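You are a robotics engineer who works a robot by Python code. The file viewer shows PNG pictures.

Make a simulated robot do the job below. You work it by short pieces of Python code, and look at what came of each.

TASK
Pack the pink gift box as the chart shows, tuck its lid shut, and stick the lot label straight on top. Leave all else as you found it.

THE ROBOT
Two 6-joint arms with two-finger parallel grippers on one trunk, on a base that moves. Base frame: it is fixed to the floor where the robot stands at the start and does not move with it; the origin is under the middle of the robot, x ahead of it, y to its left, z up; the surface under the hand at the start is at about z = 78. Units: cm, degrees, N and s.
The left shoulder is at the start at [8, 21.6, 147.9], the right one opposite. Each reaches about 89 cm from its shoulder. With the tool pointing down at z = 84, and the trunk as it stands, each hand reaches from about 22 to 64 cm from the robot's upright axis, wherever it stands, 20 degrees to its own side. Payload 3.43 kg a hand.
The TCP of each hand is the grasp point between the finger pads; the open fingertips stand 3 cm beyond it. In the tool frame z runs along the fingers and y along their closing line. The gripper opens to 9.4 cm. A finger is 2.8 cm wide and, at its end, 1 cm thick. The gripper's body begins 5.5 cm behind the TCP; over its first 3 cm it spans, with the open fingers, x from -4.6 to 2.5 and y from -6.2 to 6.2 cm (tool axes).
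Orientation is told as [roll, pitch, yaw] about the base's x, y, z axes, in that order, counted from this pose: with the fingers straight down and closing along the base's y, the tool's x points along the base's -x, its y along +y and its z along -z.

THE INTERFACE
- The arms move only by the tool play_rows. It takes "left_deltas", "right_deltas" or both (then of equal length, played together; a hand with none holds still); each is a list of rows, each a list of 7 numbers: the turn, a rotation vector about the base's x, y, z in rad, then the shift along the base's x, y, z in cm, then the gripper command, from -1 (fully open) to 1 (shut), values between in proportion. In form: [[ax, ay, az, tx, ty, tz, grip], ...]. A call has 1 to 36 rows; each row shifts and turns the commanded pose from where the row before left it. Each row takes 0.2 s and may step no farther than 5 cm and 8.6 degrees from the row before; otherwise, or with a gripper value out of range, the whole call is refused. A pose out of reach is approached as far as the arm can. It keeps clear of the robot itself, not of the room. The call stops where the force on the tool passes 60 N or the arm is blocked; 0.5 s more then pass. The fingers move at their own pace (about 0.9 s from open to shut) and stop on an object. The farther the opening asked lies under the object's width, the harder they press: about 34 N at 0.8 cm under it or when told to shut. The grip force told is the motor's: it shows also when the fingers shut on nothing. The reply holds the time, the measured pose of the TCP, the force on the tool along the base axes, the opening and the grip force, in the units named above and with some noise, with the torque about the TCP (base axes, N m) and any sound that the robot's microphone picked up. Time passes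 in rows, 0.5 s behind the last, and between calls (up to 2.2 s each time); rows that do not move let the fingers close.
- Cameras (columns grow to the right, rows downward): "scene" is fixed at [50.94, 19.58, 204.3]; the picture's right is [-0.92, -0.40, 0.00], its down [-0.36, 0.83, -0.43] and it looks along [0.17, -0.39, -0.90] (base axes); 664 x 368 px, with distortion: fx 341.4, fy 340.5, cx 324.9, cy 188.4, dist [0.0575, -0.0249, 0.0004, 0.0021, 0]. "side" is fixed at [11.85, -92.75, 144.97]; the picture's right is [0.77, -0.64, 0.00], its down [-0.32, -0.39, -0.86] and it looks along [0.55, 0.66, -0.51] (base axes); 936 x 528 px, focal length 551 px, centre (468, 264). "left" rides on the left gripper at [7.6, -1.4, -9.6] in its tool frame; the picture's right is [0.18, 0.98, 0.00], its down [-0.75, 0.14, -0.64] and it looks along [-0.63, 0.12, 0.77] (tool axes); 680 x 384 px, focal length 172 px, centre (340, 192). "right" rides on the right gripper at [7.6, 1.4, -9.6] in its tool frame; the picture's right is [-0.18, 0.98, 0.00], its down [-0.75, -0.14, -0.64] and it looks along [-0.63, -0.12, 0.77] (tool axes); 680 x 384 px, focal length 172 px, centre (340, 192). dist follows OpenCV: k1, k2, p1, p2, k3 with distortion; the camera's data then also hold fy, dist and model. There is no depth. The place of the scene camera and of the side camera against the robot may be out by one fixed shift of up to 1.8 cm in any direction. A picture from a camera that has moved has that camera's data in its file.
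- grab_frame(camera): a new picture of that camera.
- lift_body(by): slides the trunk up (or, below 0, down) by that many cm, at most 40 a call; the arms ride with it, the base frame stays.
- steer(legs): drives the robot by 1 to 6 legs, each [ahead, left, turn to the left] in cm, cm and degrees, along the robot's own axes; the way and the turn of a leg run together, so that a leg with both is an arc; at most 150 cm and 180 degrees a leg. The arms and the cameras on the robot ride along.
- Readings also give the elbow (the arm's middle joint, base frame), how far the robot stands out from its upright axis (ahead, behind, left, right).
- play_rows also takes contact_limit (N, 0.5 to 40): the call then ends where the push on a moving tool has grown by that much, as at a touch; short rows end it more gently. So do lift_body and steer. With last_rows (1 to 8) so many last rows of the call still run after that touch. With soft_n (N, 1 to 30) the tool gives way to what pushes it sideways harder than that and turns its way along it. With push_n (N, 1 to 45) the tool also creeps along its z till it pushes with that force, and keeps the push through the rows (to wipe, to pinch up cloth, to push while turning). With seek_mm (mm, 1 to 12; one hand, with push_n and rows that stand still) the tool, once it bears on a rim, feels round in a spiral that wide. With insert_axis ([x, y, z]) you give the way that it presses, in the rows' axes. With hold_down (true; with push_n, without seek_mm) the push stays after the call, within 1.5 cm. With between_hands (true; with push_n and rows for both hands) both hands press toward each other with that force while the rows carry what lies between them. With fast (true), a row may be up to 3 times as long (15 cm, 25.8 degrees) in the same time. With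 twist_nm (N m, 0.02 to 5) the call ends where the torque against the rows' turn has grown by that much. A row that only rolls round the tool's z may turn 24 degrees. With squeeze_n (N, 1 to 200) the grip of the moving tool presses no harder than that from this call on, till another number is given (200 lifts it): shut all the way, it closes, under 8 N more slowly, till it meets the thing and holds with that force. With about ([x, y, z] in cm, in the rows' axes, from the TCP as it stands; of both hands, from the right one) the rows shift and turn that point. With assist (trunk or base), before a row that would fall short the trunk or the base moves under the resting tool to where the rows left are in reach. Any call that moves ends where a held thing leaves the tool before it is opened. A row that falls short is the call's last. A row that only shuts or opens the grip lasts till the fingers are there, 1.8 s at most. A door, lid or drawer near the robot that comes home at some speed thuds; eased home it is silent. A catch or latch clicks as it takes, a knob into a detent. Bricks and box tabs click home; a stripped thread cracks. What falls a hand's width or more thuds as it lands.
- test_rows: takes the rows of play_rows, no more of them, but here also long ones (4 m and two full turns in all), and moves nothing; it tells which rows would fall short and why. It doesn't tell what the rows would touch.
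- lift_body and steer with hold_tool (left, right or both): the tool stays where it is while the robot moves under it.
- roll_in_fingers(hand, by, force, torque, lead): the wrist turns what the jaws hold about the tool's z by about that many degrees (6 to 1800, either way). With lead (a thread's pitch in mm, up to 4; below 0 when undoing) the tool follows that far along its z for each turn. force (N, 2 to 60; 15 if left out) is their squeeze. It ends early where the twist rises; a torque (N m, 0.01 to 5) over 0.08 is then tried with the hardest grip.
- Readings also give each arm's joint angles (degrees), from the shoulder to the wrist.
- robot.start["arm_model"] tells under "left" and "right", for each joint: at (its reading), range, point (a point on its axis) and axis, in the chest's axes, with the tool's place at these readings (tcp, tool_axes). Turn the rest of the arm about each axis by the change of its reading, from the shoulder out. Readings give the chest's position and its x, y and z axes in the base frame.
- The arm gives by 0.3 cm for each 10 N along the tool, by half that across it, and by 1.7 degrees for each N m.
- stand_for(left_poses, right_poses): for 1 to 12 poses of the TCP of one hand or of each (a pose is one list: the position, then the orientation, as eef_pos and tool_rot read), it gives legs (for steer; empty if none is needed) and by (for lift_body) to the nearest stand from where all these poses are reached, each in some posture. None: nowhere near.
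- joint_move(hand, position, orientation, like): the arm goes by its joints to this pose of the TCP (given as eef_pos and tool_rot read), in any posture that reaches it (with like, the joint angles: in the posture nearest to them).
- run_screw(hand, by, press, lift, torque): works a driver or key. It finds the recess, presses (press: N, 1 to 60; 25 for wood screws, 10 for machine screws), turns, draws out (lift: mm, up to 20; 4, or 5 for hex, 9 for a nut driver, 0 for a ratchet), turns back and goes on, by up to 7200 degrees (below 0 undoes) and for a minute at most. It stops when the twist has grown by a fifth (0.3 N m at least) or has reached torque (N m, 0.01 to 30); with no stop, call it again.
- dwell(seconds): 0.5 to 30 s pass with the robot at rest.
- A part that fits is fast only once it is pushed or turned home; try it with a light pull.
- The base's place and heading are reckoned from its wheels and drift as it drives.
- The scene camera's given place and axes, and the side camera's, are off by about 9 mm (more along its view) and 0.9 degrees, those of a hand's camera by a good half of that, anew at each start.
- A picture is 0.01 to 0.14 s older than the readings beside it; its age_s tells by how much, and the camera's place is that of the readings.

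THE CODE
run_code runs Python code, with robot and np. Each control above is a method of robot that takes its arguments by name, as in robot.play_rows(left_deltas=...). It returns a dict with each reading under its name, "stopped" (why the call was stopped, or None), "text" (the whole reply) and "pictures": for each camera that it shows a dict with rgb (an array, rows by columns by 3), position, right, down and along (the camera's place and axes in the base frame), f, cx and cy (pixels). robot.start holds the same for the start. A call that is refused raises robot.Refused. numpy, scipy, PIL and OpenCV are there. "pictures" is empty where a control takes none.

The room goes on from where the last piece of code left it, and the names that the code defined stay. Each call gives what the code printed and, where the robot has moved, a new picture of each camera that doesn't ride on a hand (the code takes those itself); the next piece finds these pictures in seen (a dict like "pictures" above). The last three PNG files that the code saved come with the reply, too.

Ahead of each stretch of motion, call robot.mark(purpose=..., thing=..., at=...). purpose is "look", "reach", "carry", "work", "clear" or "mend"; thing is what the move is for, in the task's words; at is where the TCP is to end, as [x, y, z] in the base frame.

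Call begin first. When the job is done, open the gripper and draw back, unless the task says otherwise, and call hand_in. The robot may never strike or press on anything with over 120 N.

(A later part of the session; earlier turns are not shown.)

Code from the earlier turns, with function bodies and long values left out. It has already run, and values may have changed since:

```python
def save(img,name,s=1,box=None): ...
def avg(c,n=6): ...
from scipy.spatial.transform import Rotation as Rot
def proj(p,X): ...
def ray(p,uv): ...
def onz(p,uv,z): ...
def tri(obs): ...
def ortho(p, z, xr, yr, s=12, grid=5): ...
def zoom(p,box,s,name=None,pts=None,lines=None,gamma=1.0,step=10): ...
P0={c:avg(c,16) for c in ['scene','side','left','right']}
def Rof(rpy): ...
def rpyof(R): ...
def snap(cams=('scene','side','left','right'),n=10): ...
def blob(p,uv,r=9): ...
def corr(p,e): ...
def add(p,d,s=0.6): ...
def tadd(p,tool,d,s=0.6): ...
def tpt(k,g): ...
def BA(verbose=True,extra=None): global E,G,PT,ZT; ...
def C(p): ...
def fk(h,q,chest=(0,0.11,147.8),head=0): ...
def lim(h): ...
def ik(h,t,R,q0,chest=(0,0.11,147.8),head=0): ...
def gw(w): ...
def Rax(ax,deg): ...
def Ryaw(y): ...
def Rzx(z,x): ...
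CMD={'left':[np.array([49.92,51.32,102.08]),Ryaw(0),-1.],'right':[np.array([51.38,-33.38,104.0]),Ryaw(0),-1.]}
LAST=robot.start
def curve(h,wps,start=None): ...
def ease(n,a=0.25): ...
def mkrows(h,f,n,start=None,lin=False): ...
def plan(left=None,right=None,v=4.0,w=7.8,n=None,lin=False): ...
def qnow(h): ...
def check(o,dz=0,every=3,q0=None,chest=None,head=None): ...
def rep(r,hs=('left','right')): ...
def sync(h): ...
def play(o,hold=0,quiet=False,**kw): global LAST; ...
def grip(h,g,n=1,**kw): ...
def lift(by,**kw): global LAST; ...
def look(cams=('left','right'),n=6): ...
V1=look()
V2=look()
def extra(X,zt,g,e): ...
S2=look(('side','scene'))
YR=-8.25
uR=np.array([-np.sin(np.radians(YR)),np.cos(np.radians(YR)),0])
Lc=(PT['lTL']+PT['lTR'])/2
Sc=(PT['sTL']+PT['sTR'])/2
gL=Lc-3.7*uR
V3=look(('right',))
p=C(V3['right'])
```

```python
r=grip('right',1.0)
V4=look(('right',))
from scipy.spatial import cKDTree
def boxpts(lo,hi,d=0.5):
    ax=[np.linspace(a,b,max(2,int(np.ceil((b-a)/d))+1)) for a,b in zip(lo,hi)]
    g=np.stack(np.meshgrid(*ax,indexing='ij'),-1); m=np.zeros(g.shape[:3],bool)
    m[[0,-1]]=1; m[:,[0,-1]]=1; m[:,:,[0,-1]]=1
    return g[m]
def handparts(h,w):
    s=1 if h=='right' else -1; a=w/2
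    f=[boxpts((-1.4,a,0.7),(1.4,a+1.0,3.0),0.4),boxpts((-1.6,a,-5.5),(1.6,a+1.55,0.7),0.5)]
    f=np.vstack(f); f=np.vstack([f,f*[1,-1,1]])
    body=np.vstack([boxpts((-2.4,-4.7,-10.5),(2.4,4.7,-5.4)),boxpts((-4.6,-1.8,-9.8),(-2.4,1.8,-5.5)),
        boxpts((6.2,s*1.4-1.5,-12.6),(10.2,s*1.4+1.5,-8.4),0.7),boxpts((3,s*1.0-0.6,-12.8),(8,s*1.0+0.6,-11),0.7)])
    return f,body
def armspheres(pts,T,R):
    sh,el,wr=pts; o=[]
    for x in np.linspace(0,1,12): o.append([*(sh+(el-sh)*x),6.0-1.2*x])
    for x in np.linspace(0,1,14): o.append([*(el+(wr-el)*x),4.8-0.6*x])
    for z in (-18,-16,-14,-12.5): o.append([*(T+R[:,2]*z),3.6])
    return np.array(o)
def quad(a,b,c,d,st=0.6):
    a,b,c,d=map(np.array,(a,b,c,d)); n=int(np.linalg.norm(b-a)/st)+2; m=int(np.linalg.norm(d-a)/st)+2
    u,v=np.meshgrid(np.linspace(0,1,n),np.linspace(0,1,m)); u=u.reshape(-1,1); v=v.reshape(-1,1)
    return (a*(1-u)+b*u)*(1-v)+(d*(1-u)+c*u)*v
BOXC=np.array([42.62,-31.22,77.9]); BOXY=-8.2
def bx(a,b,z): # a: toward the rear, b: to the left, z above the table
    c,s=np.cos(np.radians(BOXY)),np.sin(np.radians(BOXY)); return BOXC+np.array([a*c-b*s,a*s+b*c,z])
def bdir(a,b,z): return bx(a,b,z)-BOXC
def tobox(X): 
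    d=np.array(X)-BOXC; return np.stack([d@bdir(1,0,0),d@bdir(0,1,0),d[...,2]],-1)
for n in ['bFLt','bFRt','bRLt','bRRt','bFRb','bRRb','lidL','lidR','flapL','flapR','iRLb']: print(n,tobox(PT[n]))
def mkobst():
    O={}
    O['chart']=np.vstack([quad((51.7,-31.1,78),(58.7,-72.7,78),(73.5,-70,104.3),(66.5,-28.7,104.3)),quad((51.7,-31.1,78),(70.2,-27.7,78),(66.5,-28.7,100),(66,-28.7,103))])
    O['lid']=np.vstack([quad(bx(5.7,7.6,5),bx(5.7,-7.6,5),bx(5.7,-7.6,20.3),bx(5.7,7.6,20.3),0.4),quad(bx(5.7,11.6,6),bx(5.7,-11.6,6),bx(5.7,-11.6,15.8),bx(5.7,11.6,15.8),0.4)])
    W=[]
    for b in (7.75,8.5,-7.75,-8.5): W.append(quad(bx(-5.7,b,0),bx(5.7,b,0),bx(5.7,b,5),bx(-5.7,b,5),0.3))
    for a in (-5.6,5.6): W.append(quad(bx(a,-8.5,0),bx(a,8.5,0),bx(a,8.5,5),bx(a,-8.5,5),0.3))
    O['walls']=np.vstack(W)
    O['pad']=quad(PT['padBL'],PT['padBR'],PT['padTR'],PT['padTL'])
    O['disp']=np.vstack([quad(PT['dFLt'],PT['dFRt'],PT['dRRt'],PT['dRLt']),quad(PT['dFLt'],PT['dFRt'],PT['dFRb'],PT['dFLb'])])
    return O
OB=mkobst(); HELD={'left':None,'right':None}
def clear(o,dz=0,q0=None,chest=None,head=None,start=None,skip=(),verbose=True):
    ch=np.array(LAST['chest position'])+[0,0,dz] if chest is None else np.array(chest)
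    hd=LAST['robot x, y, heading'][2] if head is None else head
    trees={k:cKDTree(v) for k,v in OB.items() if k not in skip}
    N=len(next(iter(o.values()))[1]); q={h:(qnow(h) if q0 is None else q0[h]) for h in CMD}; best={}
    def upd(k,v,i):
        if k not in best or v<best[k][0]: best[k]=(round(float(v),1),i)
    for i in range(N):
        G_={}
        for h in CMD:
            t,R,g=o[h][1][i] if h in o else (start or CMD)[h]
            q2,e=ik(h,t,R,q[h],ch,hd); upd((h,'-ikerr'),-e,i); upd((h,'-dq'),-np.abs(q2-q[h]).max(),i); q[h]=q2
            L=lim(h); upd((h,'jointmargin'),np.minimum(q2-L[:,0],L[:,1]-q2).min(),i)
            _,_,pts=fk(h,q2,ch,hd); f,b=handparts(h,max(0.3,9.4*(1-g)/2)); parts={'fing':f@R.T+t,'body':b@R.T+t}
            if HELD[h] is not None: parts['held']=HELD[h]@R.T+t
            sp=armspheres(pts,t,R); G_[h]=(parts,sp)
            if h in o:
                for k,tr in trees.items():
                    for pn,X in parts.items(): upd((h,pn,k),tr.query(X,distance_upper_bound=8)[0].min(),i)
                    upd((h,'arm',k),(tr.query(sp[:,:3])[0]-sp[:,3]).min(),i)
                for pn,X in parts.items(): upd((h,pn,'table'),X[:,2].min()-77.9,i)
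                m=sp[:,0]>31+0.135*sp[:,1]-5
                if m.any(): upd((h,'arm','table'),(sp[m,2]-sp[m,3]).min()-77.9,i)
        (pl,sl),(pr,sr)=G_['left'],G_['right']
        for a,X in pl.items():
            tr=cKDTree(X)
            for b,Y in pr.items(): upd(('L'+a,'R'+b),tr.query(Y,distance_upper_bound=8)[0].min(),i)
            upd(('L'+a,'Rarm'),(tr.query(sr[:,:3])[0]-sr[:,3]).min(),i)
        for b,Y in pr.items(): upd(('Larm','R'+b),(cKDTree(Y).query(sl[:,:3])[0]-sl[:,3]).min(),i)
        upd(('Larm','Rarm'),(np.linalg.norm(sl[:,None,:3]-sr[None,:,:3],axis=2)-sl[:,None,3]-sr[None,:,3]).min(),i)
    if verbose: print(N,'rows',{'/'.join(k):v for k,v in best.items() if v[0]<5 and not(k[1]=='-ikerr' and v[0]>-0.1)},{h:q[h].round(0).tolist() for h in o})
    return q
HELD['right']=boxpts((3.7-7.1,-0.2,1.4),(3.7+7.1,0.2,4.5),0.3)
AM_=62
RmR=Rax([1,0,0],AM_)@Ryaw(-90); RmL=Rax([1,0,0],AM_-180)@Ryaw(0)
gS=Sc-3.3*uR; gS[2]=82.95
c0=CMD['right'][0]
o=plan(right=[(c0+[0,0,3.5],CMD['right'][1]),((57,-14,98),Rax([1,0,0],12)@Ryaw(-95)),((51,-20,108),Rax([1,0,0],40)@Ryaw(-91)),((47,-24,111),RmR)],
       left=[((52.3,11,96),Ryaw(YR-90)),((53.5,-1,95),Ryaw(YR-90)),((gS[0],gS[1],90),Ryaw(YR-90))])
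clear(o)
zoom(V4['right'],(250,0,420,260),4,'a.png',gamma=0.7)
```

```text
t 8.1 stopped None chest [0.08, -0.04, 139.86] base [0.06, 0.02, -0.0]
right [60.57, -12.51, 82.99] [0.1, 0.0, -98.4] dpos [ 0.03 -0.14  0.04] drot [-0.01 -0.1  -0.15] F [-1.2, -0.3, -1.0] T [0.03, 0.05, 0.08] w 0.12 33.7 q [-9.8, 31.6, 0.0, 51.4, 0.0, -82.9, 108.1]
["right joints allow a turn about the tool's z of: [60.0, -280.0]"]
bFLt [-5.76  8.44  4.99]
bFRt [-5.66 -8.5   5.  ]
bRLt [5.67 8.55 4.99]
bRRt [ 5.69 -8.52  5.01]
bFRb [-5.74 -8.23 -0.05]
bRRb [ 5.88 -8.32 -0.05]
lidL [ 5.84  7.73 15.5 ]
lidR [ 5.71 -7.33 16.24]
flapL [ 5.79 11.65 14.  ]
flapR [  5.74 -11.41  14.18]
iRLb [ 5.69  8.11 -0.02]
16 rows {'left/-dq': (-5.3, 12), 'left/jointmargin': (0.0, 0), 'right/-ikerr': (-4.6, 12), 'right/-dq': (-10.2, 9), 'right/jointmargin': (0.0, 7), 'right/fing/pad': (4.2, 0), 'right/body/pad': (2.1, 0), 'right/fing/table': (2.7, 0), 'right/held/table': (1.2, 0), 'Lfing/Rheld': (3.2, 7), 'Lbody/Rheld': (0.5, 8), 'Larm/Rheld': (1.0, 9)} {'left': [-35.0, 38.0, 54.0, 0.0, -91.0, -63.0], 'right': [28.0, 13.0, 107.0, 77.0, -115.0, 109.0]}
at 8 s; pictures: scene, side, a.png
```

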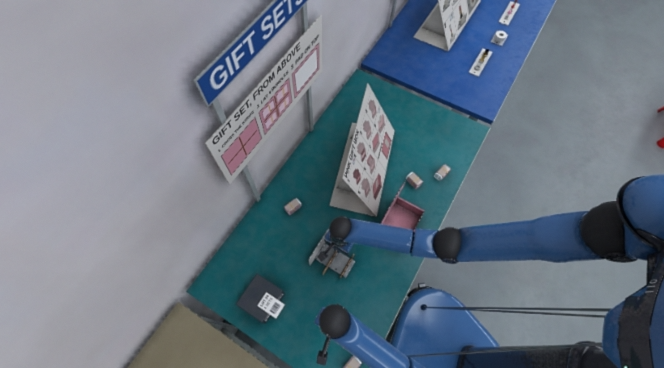

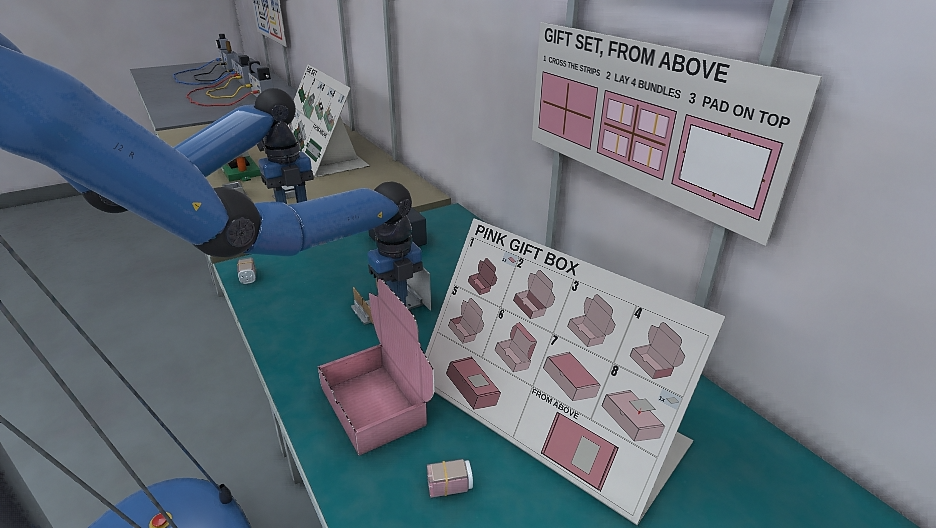

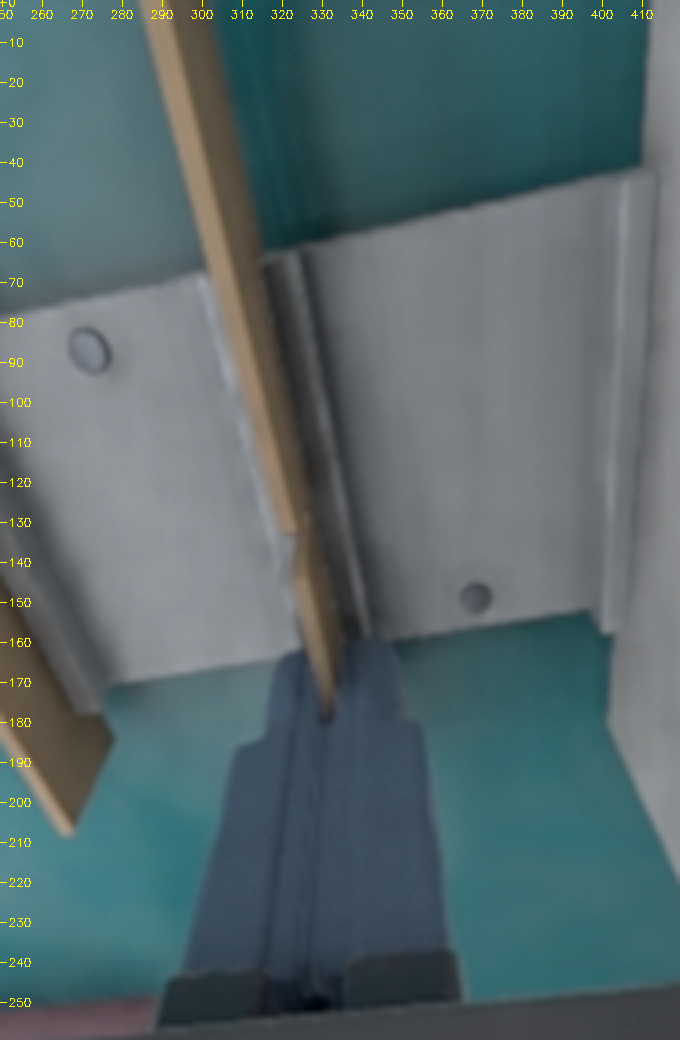

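```python
def Rm(a,yaw): return Rax([0,0,1],yaw)@Rax([1,0,0],a)@Ryaw(-90)
RY=Ryaw(YR-90)
for wait,Rw in [((51,-23,108),Rm(58,-28)),((50,-22,110),Rm(62,-25))]:
    o=plan(right=[(c0+[0,0,3.5],CMD['right'][1]),((58,-14,96),Rm(12,-14)),((54,-20,104),Rm(38,-24)),(wait,Rw)],
       left=[((52.1,13,95.8),RY),((52.3,9,95),RY),((53.6,-3,92.5),RY),((gS[0],gS[1],89),RY)])
    clear(o)
```

```text
14 rows {'left/-dq': (-6.3, 10), 'left/jointmargin': (0.1, 0), 'right/-dq': (-10.2, 3), 'right/jointmargin': (4.6, 7), 'right/fing/pad': (4.2, 0), 'right/body/pad': (2.1, 0), 'right/fing/table': (2.8, 0), 'right/held/table': (1.3, 0), 'Lbody/Rheld': (3.3, 7), 'Larm/Rheld': (0.8, 11)} {'left': [-35.0, 38.0, 51.0, 0.0, -89.0, -63.0], 'right': [26.0, 10.0, 113.0, 61.0, -105.0, 120.0]}
15 rows {'left/-dq': (-5.7, 11), 'left/jointmargin': (0.0, 0), 'right/-dq': (-10.1, 4), 'right/fing/pad': (4.2, 0), 'right/body/pad': (2.1, 0), 'right/fing/table': (2.7, 0), 'right/held/table': (1.2, 0), 'Lbody/Rheld': (3.8, 8), 'Larm/Rfing': (4.4, 14), 'Larm/Rheld': (0.8, 11)} {'left': [-35.0, 38.0, 51.0, 0.0, -89.0, -63.0], 'right': [26.0, 10.0, 114.0, 67.0, -106.0, 121.0]}
at 8 s; pictures: none, as the robot has not moved
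```

```python
o=plan(right=[(c0+[0,0,3.5],CMD['right'][1]),((58,-15,96),Rm(12,-15)),((53.5,-23,104),Rm(38,-27)),((48,-29,107),Rm(58,-32))],
       left=[((52.0,13.5,95.8),RY),((52.2,11,95),RY),((53.5,-2,92),RY),((gS[0],gS[1],88),RY)],v=3.8)
clear(o)
print(robot.test_rows(left_deltas=o['left'][0].tolist(),right_deltas=o['right'][0].tolist())['text'])
```

```text
15 rows {'left/-dq': (-6.1, 11), 'left/jointmargin': (0.0, 0), 'right/-dq': (-9.9, 4), 'right/jointmargin': (4.2, 8), 'right/fing/lid': (4.6, 10), 'right/held/lid': (2.9, 11), 'right/fing/pad': (4.2, 0), 'right/body/pad': (2.1, 0), 'right/fing/table': (2.7, 0), 'right/held/table': (1.2, 0)} {'left': [-35.0, 38.0, 49.0, 0.0, -87.0, -63.0], 'right': [36.0, 8.0, 113.0, 63.0, -109.0, 116.0]}
every row is in reach
at 8 s; pictures: scene, side
```

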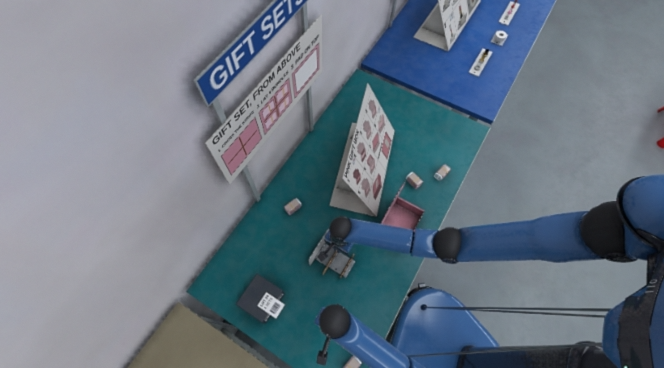

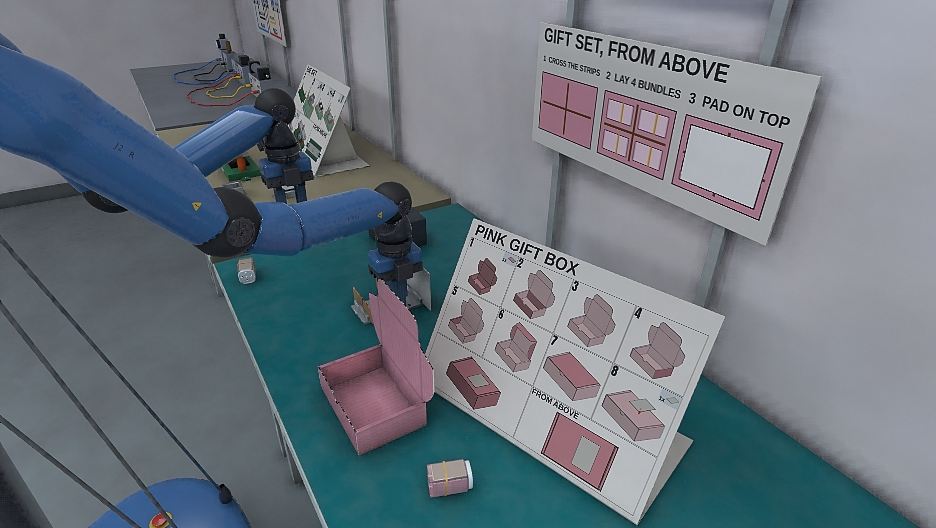

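```python
robot.mark(purpose='carry',thing='long strip',at=[48,-29,107])
r=play(o)
V5=look()
p=C(V5['left'])
zoom(V5['left'],(270,0,470,240),5,'a.png',gamma=0.8)
for n in ['scr1','scr2','sTL','sTR','sSlot','rkFL','rkFR','padTR','padBR']: print(n,proj(p,PT[n]))
save(V5['right']['rgb'],'b.png',2)
```

```text
t 11.5 stopped None chest [0.07, -0.06, 139.86] base [0.06, 0.02, -0.0]
left [54.76, -11.16, 87.97] [0.0, 0.0, -98.0] dpos [ 0.08 -0.08 -0.03] drot [0.   0.   0.25] F [-0.5, 0.0, 0.5] T [0.0, 0.0, 0.0] w 3.01 0.0 q [-34.9, 38.9, 0.0, 47.5, 0.0, -86.3, -63.2]
right [47.88, -29.01, 107.03] [0.1, 57.7, -121.8] dpos [-0.12 -0.01  0.03] drot [-0.28  0.11  0.12] F [1.0, 0.2, -1.1] T [0.0, 0.03, 0.01] w 0.12 33.7 q [35.7, 8.2, 0.0, 113.2, 63.1, -109.0, 115.7]
["left joints allow a turn about the tool's z of: [100.0, -230.0]", "right joints allow a turn about the tool's z of: [50.0, -280.0]"]
scr1 [375.9   81.03]
scr2 [409.9  148.02]
sTL [351.56  40.12]
sTR [329.59 166.24]
sSlot [338.35 116.48]
rkFL [327.94  60.62]
rkFR [318.47 138.94]
padTR [450.86 235.55]
padBR [416.5  178.08]
at 11 s; pictures: scene, side, a.png, b.png
```

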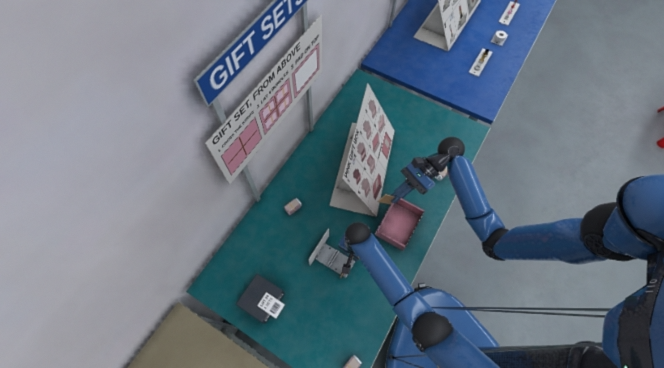

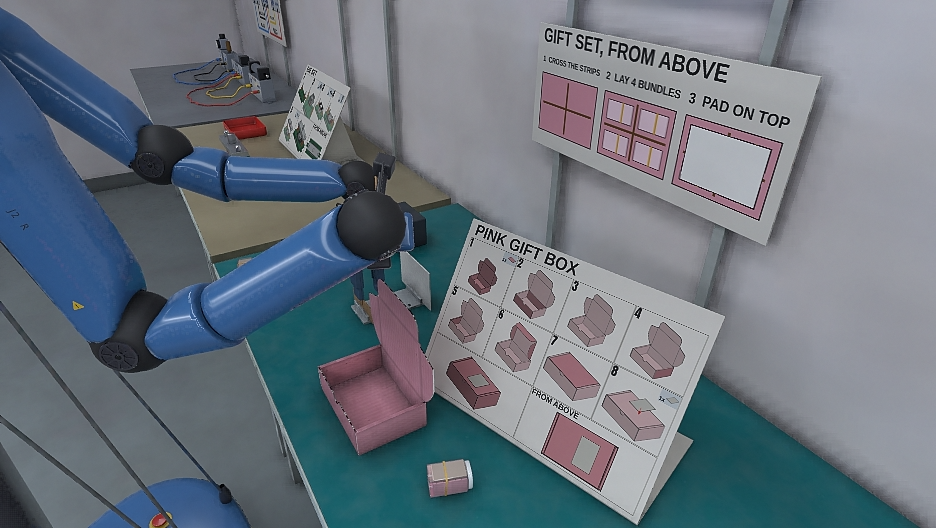

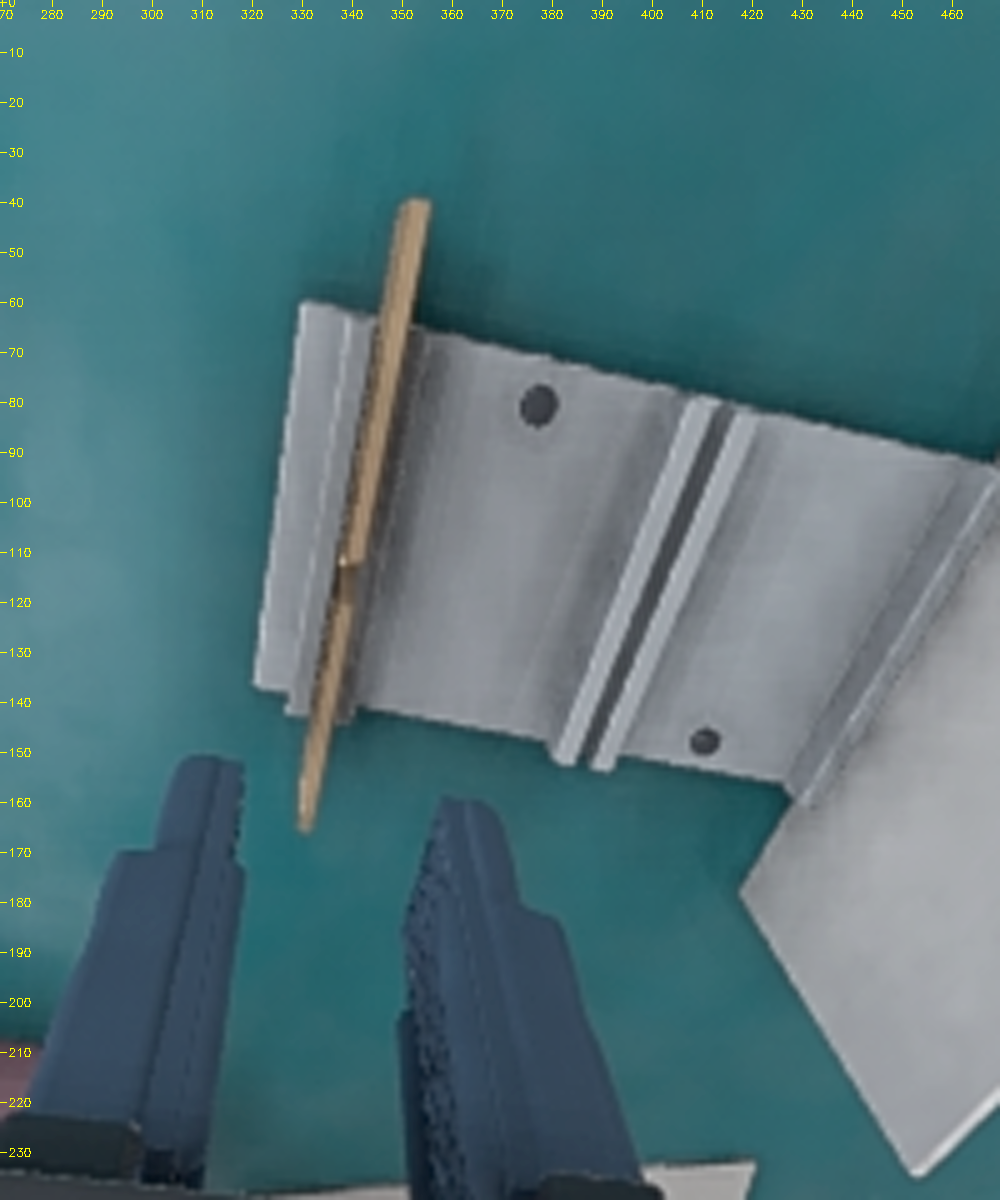

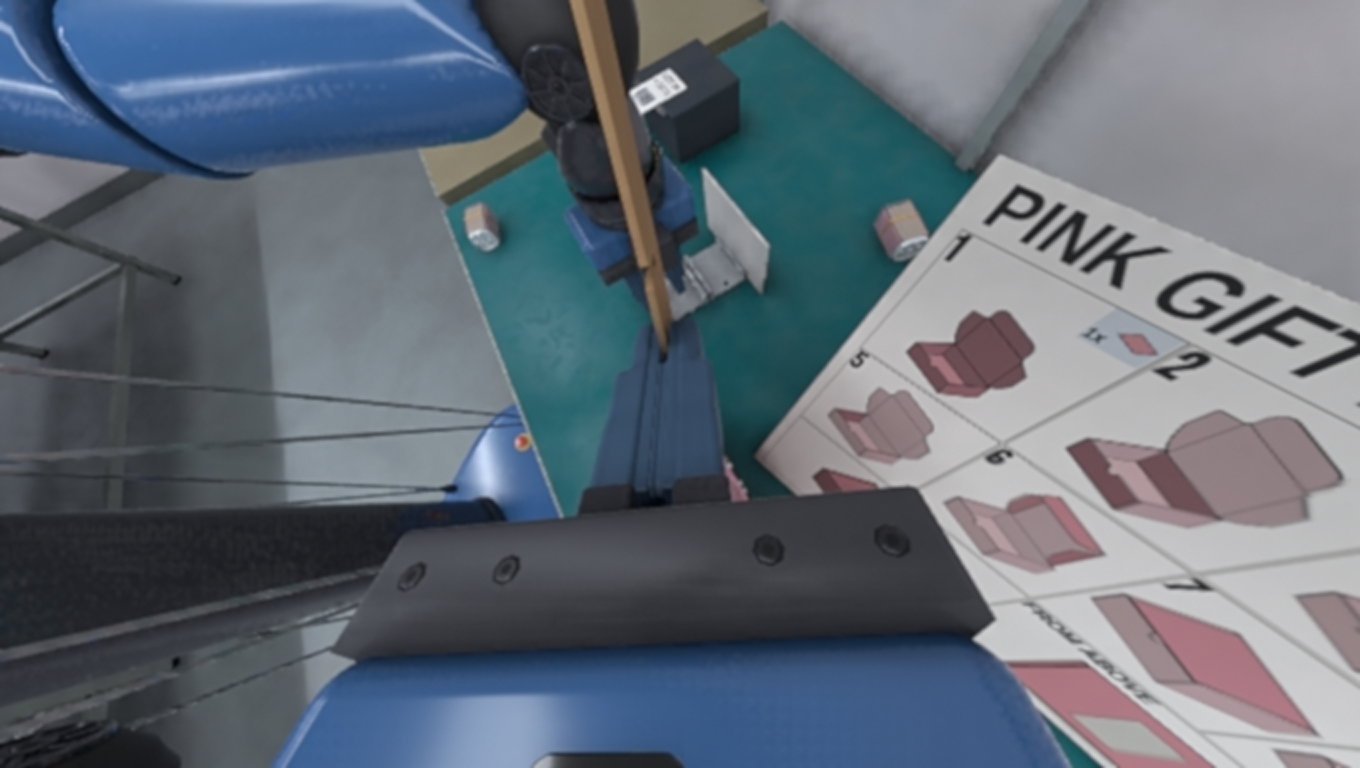

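```python
add(V5['left'],dict(scr1=(377.3,80.7),scr2=(410.6,147.8),sTL=(353.2,39.3),sTR=(330.4,166),sSlot=(339.3,116.3),rkFL=(329.8,59.7),rkFR=(320.3,137),padTR=(452.8,235),padBR=(417.3,178)),0.6)
add(V3['right'],dict(scr1=(271.2,87.2),scr2=(368.3,149),sTR=(266.3,208.7),lTR=(341.6,216)),0.8)
BA(False,extra); print(E,ZT,G,PT['sTL'],PT['sTR'],PT['lTL'],PT['lTR'])
Sc=(PT['sTL']+PT['sTR'])/2; Lc=(PT['lTL']+PT['lTR'])/2
gS=Sc-3.3*uR; gS[2]=82.95
robot.mark(purpose='reach',thing='short strip',at=gS.tolist())
r=play(plan(left=[(gS,RY,gw(1.8))],v=2.0))
r=grip('left',1.0)
V6=look(('left',))
zoom(V6['left'],(280,0,420,200),6,'a.png',gamma=0.8)
```

```text
{'scene': array([-0.38,  0.06, -1.02, -0.17, -0.11,  0.38]), 'side': array([-0.37, -1.08, -0.03, -0.7 ,  0.45, -0.02]), 'left': array([ 0.35, -0.46,  0.51, -0.24,  0.29,  0.31]), 'right': array([ 0.48, -0.63,  0.68,  0.31, -0.18, -0.38])} 77.81970150798287 [ 2.19 -6.15  2.15  3.91  1.29] [55.93 -2.88 81.58] [ 54.48 -12.76  81.6 ] [62.13 -1.69 81.56] [ 60.06 -15.74  81.55]
t 12.6 stopped None chest [0.09, -0.08, 139.86] base [0.06, 0.02, -0.0]
left [55.0, -11.19, 82.82] [-0.2, 0.1, -98.1] dpos [ 0.27 -0.11 -0.13] drot [0.13 0.18 0.15] F [-0.7, -1.1, 0.2] T [0.0, 0.02, -0.02] w 1.75 0.0 q [-34.9, 45.7, 0.0, 25.0, 0.0, -70.9, -63.3]
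["left joints allow a turn about the tool's z of: [110.0, -230.0]"]
t 13.3 stopped None chest [-0.12, 0.06, 139.98] base [0.03, 0.02, -0.0]
left [54.74, -11.1, 82.94] [-0.3, 0.1, -98.1] dpos [ 0.01 -0.02 -0.01] drot [0.14 0.28 0.15] F [-4.8, 0.8, 2.3] T [0.04, 0.14, 0.03] w 0.17 34.1 q [-34.9, 45.8, 0.0, 24.9, 0.1, -71.1, -63.3]
["left joints allow a turn about the tool's z of: [110.0, -230.0]"]
at 13 s; pictures: scene, side, a.png
```

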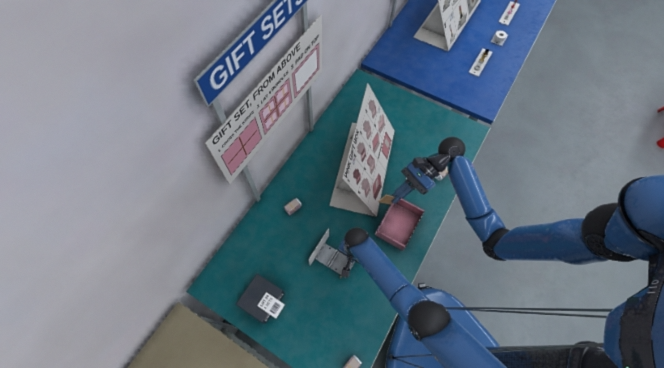

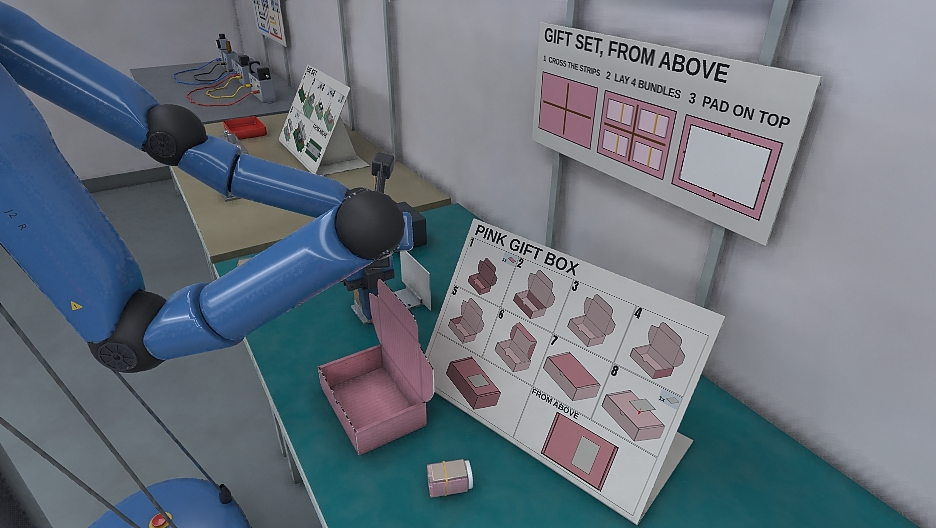

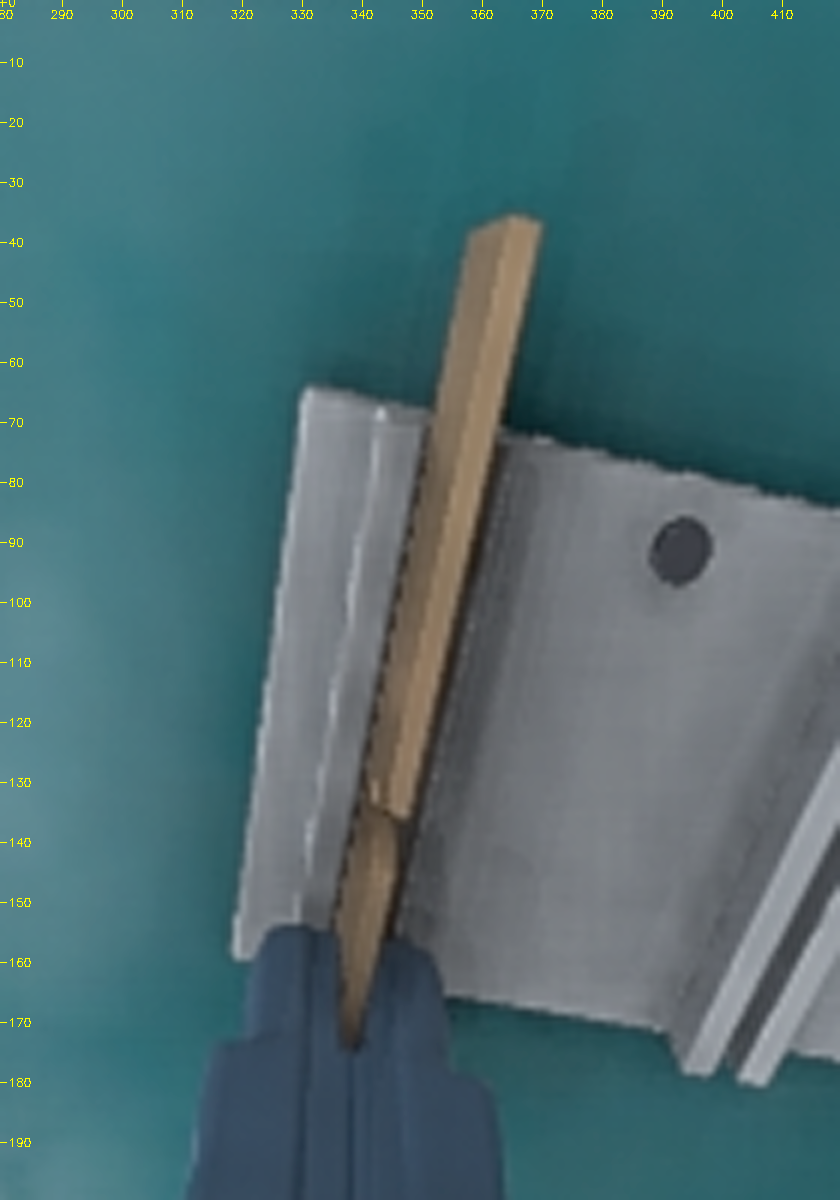

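```python
HELD['left']=boxpts((3.3-5.0,-0.2,1.37),(3.3+5.0,0.2,4.5),0.3)
Tm=np.array([45.,-3,107]); RmR=Rm(62,0); RmL=Rax([1,0,0],62-180)@Ryaw(0)
def relp(x,y,z): return Tm+RmR@np.array([x,y,z])
def RL(a,y): return Rax([1,0,0],a)@Ryaw(y)
c0=CMD['left'][0]
print(relp(3.7,12.8,1.8),relp(3.7,13.5,9))
o=plan(left=[(c0+[0,0,3.5],RY),((56,-5,92),RL(-14,-85)),((58,5,98),RL(-55,-48)),((58.5,8,103),RL(-95,-16)),(relp(3.7,13.3,6),RL(-114,-2)),(relp(3.7,12.8,1.8),RmL)],
       right=[((47.8,-28.5,107),Rm(58,-31)),((47,-22,107),Rm(59,-22)),((46,-11,107),Rm(61,-8)),(Tm,RmR)])
clear(o)
print(robot.test_rows(left_deltas=o['left'][0].tolist(),right_deltas=o['right'][0].tolist())['text'])
```

```text
[ 57.8    0.33 109.42] [ 58.5    6.68 106.04]
32 rows {'left/-dq': (-7.8, 6), 'left/fing/table': (2.6, 0), 'left/held/table': (1.1, 0), 'right/-dq': (-1.7, 18), 'right/held/lid': (3.5, 0), 'Lheld/Rfing': (3.4, 31), 'Lheld/Rbody': (2.9, 31), 'Lheld/Rheld': (4.3, 26)} {'left': [-4.0, 27.0, 53.0, 118.0, -92.0, -11.0], 'right': [-1.0, 6.0, 113.0, 65.0, -103.0, 117.0]}
every row is in reach
at 13 s; pictures: scene, side
```

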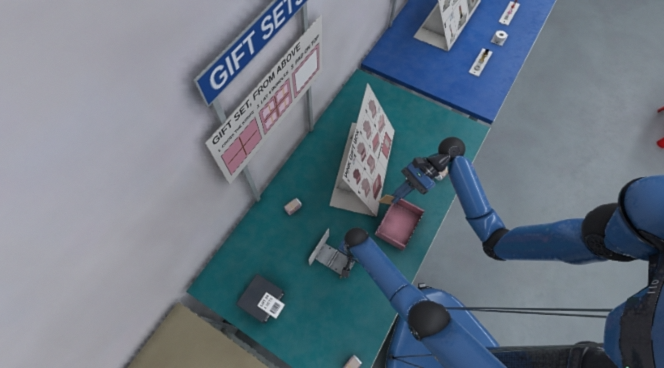

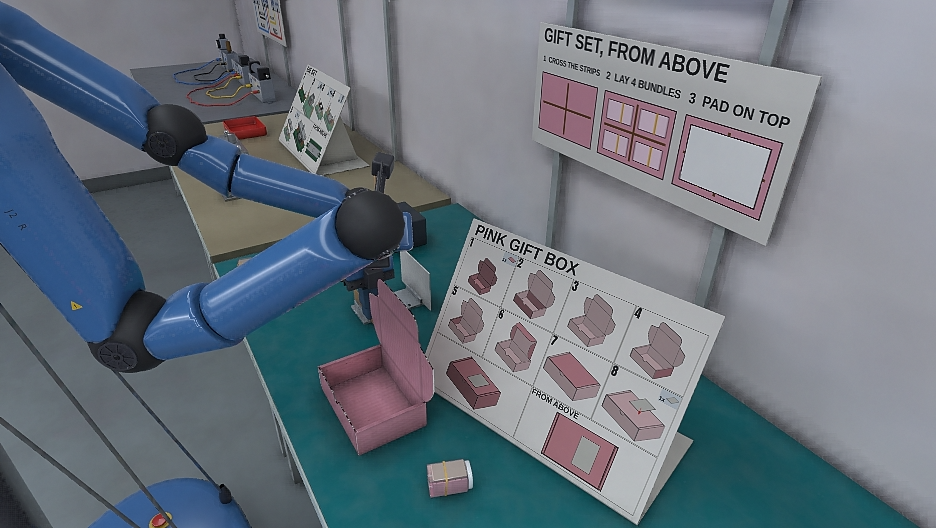

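```python
robot.mark(purpose='carry',thing='short strip',at=relp(3.7,12.8,1.8).tolist())
r=play(o)
V7=look()
save(V7['left']['rgb'],'a.png',2); save(V7['right']['rgb'],'b.png',2)
```

```text
t 20.2 stopped None chest [-0.03, -0.01, 140.05] base [0.06, 0.02, -0.0]
left [58.05, 0.23, 109.35] [-117.9, 0.0, 0.2] dpos [ 0.25 -0.1  -0.07] drot [0.1 0.  0.2] F [-0.4, -0.4, 0.1] T [0.04, -0.01, 0.03] w 0.16 33.8 q [-3.6, 26.3, 0.0, 53.3, 118.1, -91.5, -10.9]
right [45.03, -3.06, 106.96] [0.2, 61.8, -90.1] dpos [ 0.03 -0.06 -0.04] drot [-0.2  -0.09 -0.28] F [1.4, 0.6, -0.5] T [0.01, -0.01, -0.02] w 0.12 33.9 q [-0.6, 5.8, 0.0, 113.4, 64.7, -102.6, 116.5]
["left joints allow a turn about the tool's z of: [160.0, -180.0]", "right joints allow a turn about the tool's z of: [50.0, -280.0]"]
at 20 s; pictures: scene, side, a.png, b.png
```

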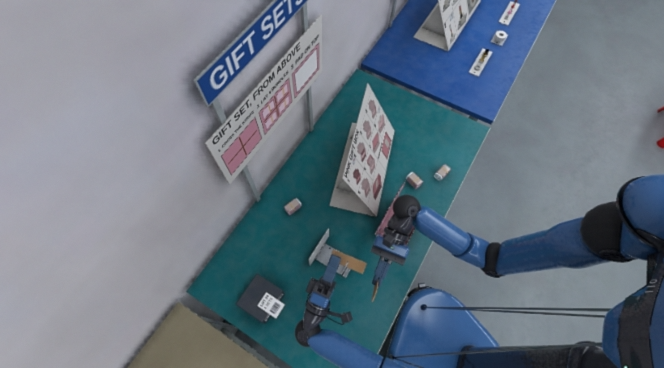

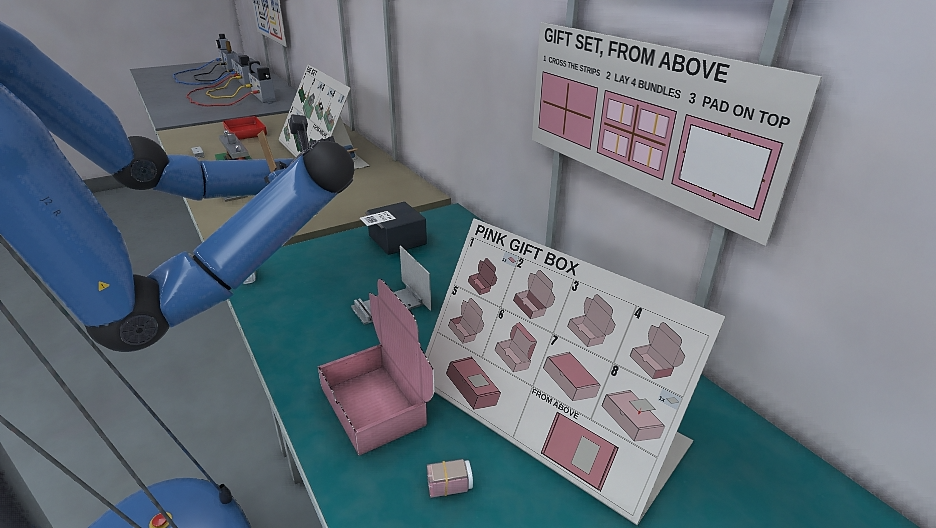

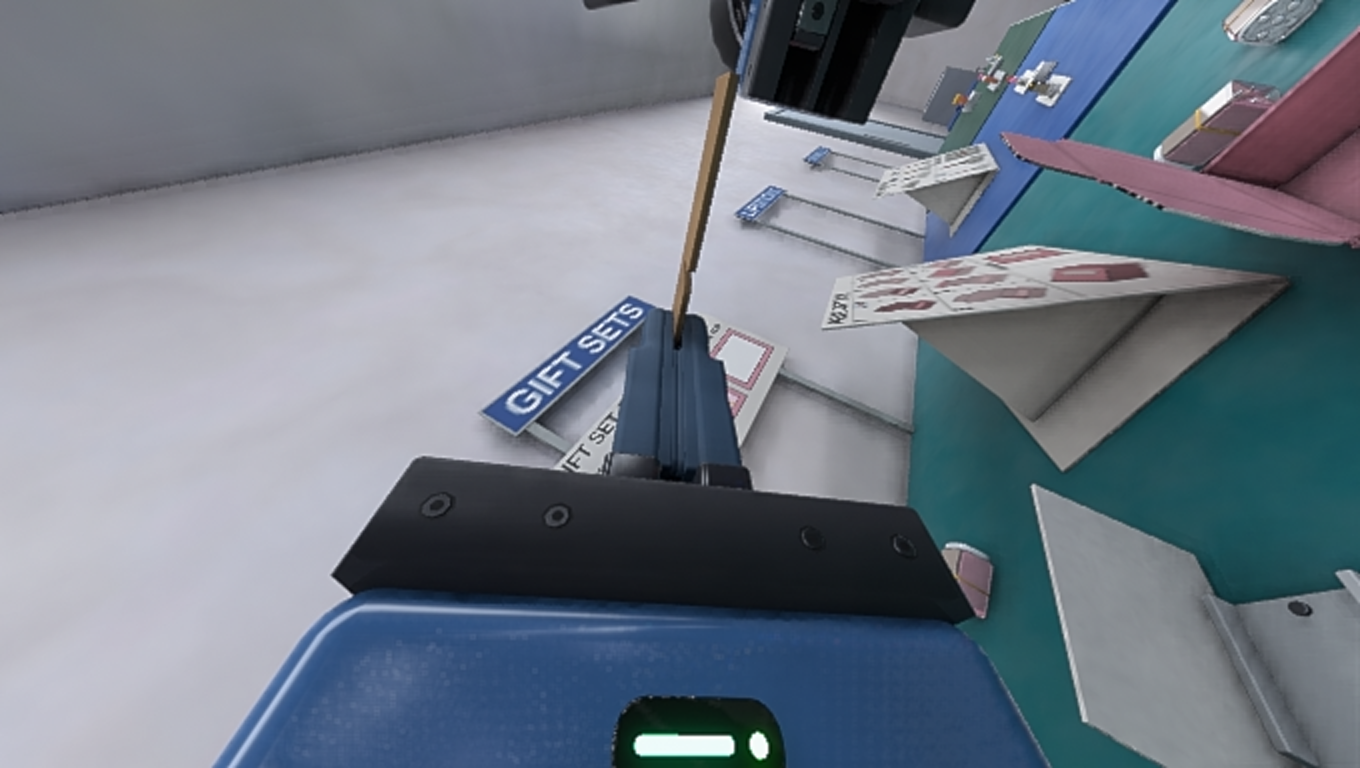

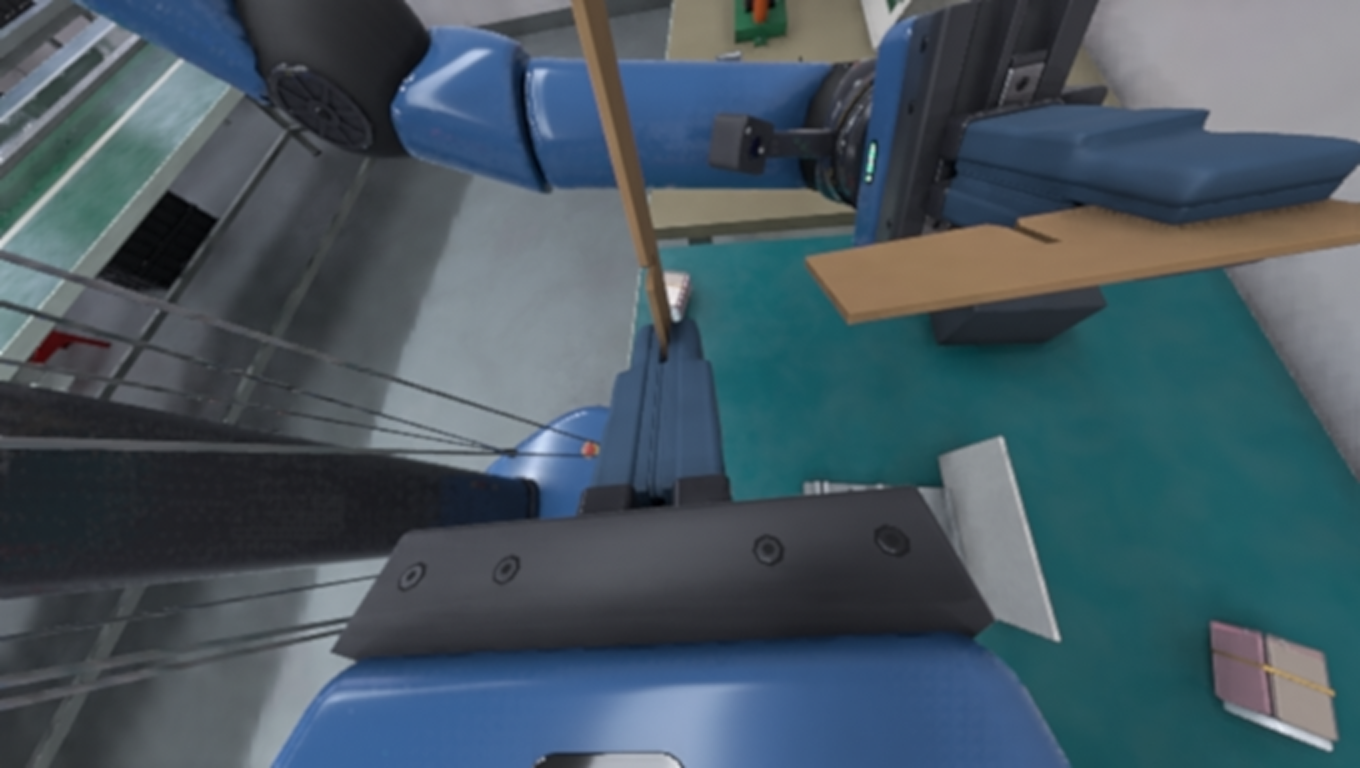

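```python
def toolof(p,h):
    # tool pose from the picture's camera pose and the nominal mount
    Cm=np.stack([p['right'],p['down'],p['along']],1); R=Cm@MNT[h][1].T; return p['position']-R@MNT[h][0],R
MNT={}
for h,Vs in (('left',[P0,V1,V2,V5,V6,V7]),('right',[P0,V1,V2,V3,V4,V5,V7])):
    A=[];B=[]
    for V in Vs:
        p=V[h]; t,R=p['tool']; A.append(R.T@(p['position']-t)); B.append(R.T@np.stack([p['right'],p['down'],p['along']],1))
    print(h,np.array(A),np.degrees(Rot.from_matrix([b@B[0].T for b in B]).as_rotvec()))
    MNT[h]=(np.mean(A,0),Rot.from_matrix(B).mean().as_matrix())
def boxlines(lo,hi,t,R):
    c=[np.array([(lo,hi)[i>>2&1][0],(lo,hi)[i>>1&1][1],(lo,hi)[i&1][2]]) for i in range(8)]
    return [(t+R@c[i],t+R@c[j]) for i in range(8) for j in range(i) if bin(i^j).count('1')==1]
tl,Rl=toolof(V7['left'],'left'); tr_,Rr=toolof(V7['right'],'right')
zoom(C(V7['right']),(390,85,600,175),7,'a.png',lines=boxlines((-1.7,-0.2,1.37),(8.3,0.2,4.5),tl,Rl)+boxlines((3.1,-0.2,1.37),(3.5,0.2,2.95),tl,Rl))
zoom(C(V7['right']),(390,85,600,175),7,'b.png')
save(np.hstack([zoom(C(V7['right']),(275,0,365,190),6,lines=boxlines((-3.4,-0.2,1.4),(10.8,0.2,4.5),tr_,Rr)+boxlines((3.3,-0.2,1.4),(4.1,0.2,1.41),tr_,Rr)),zoom(C(V7['left']),(310,0,400,190),6,lines=boxlines((-1.7,-0.2,1.37),(8.3,0.2,4.5),tl,Rl)+boxlines((2.9,-0.2,1.37),(3.7,0.2,1.38),tl,Rl))]),'c.png')
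```

```text
left [[ 7.45 -1.54 -9.63]
 [ 7.63 -1.28 -9.66]
 [ 7.86 -1.32 -9.68]
 [ 7.72 -1.24 -9.62]
 [ 7.61 -1.32 -9.55]
 [ 7.72 -1.53 -9.66]] [[ 0.    0.    0.  ]
 [-0.02  0.09  0.15]
 [-0.06  0.16  0.02]
 [-0.03  0.03  0.17]
 [ 0.15  0.16  0.13]
 [ 0.03 -0.02  0.13]]
right [[ 7.63  1.34 -9.52]
 [ 7.61  1.48 -9.51]
 [ 7.7   1.48 -9.65]
 [ 7.74  1.38 -9.66]
 [ 7.73  1.36 -9.68]
 [ 7.6   1.54 -9.59]
 [ 7.55  1.42 -9.61]] [[-0.   -0.   -0.  ]
 [ 0.03 -0.13 -0.1 ]
 [ 0.03 -0.07 -0.16]
 [-0.02 -0.06 -0.16]
 [-0.07  0.03 -0.25]
 [-0.08 -0.02 -0.07]
 [ 0.1   0.   -0.19]]
at 20 s; pictures: a.png, b.png, c.png
```

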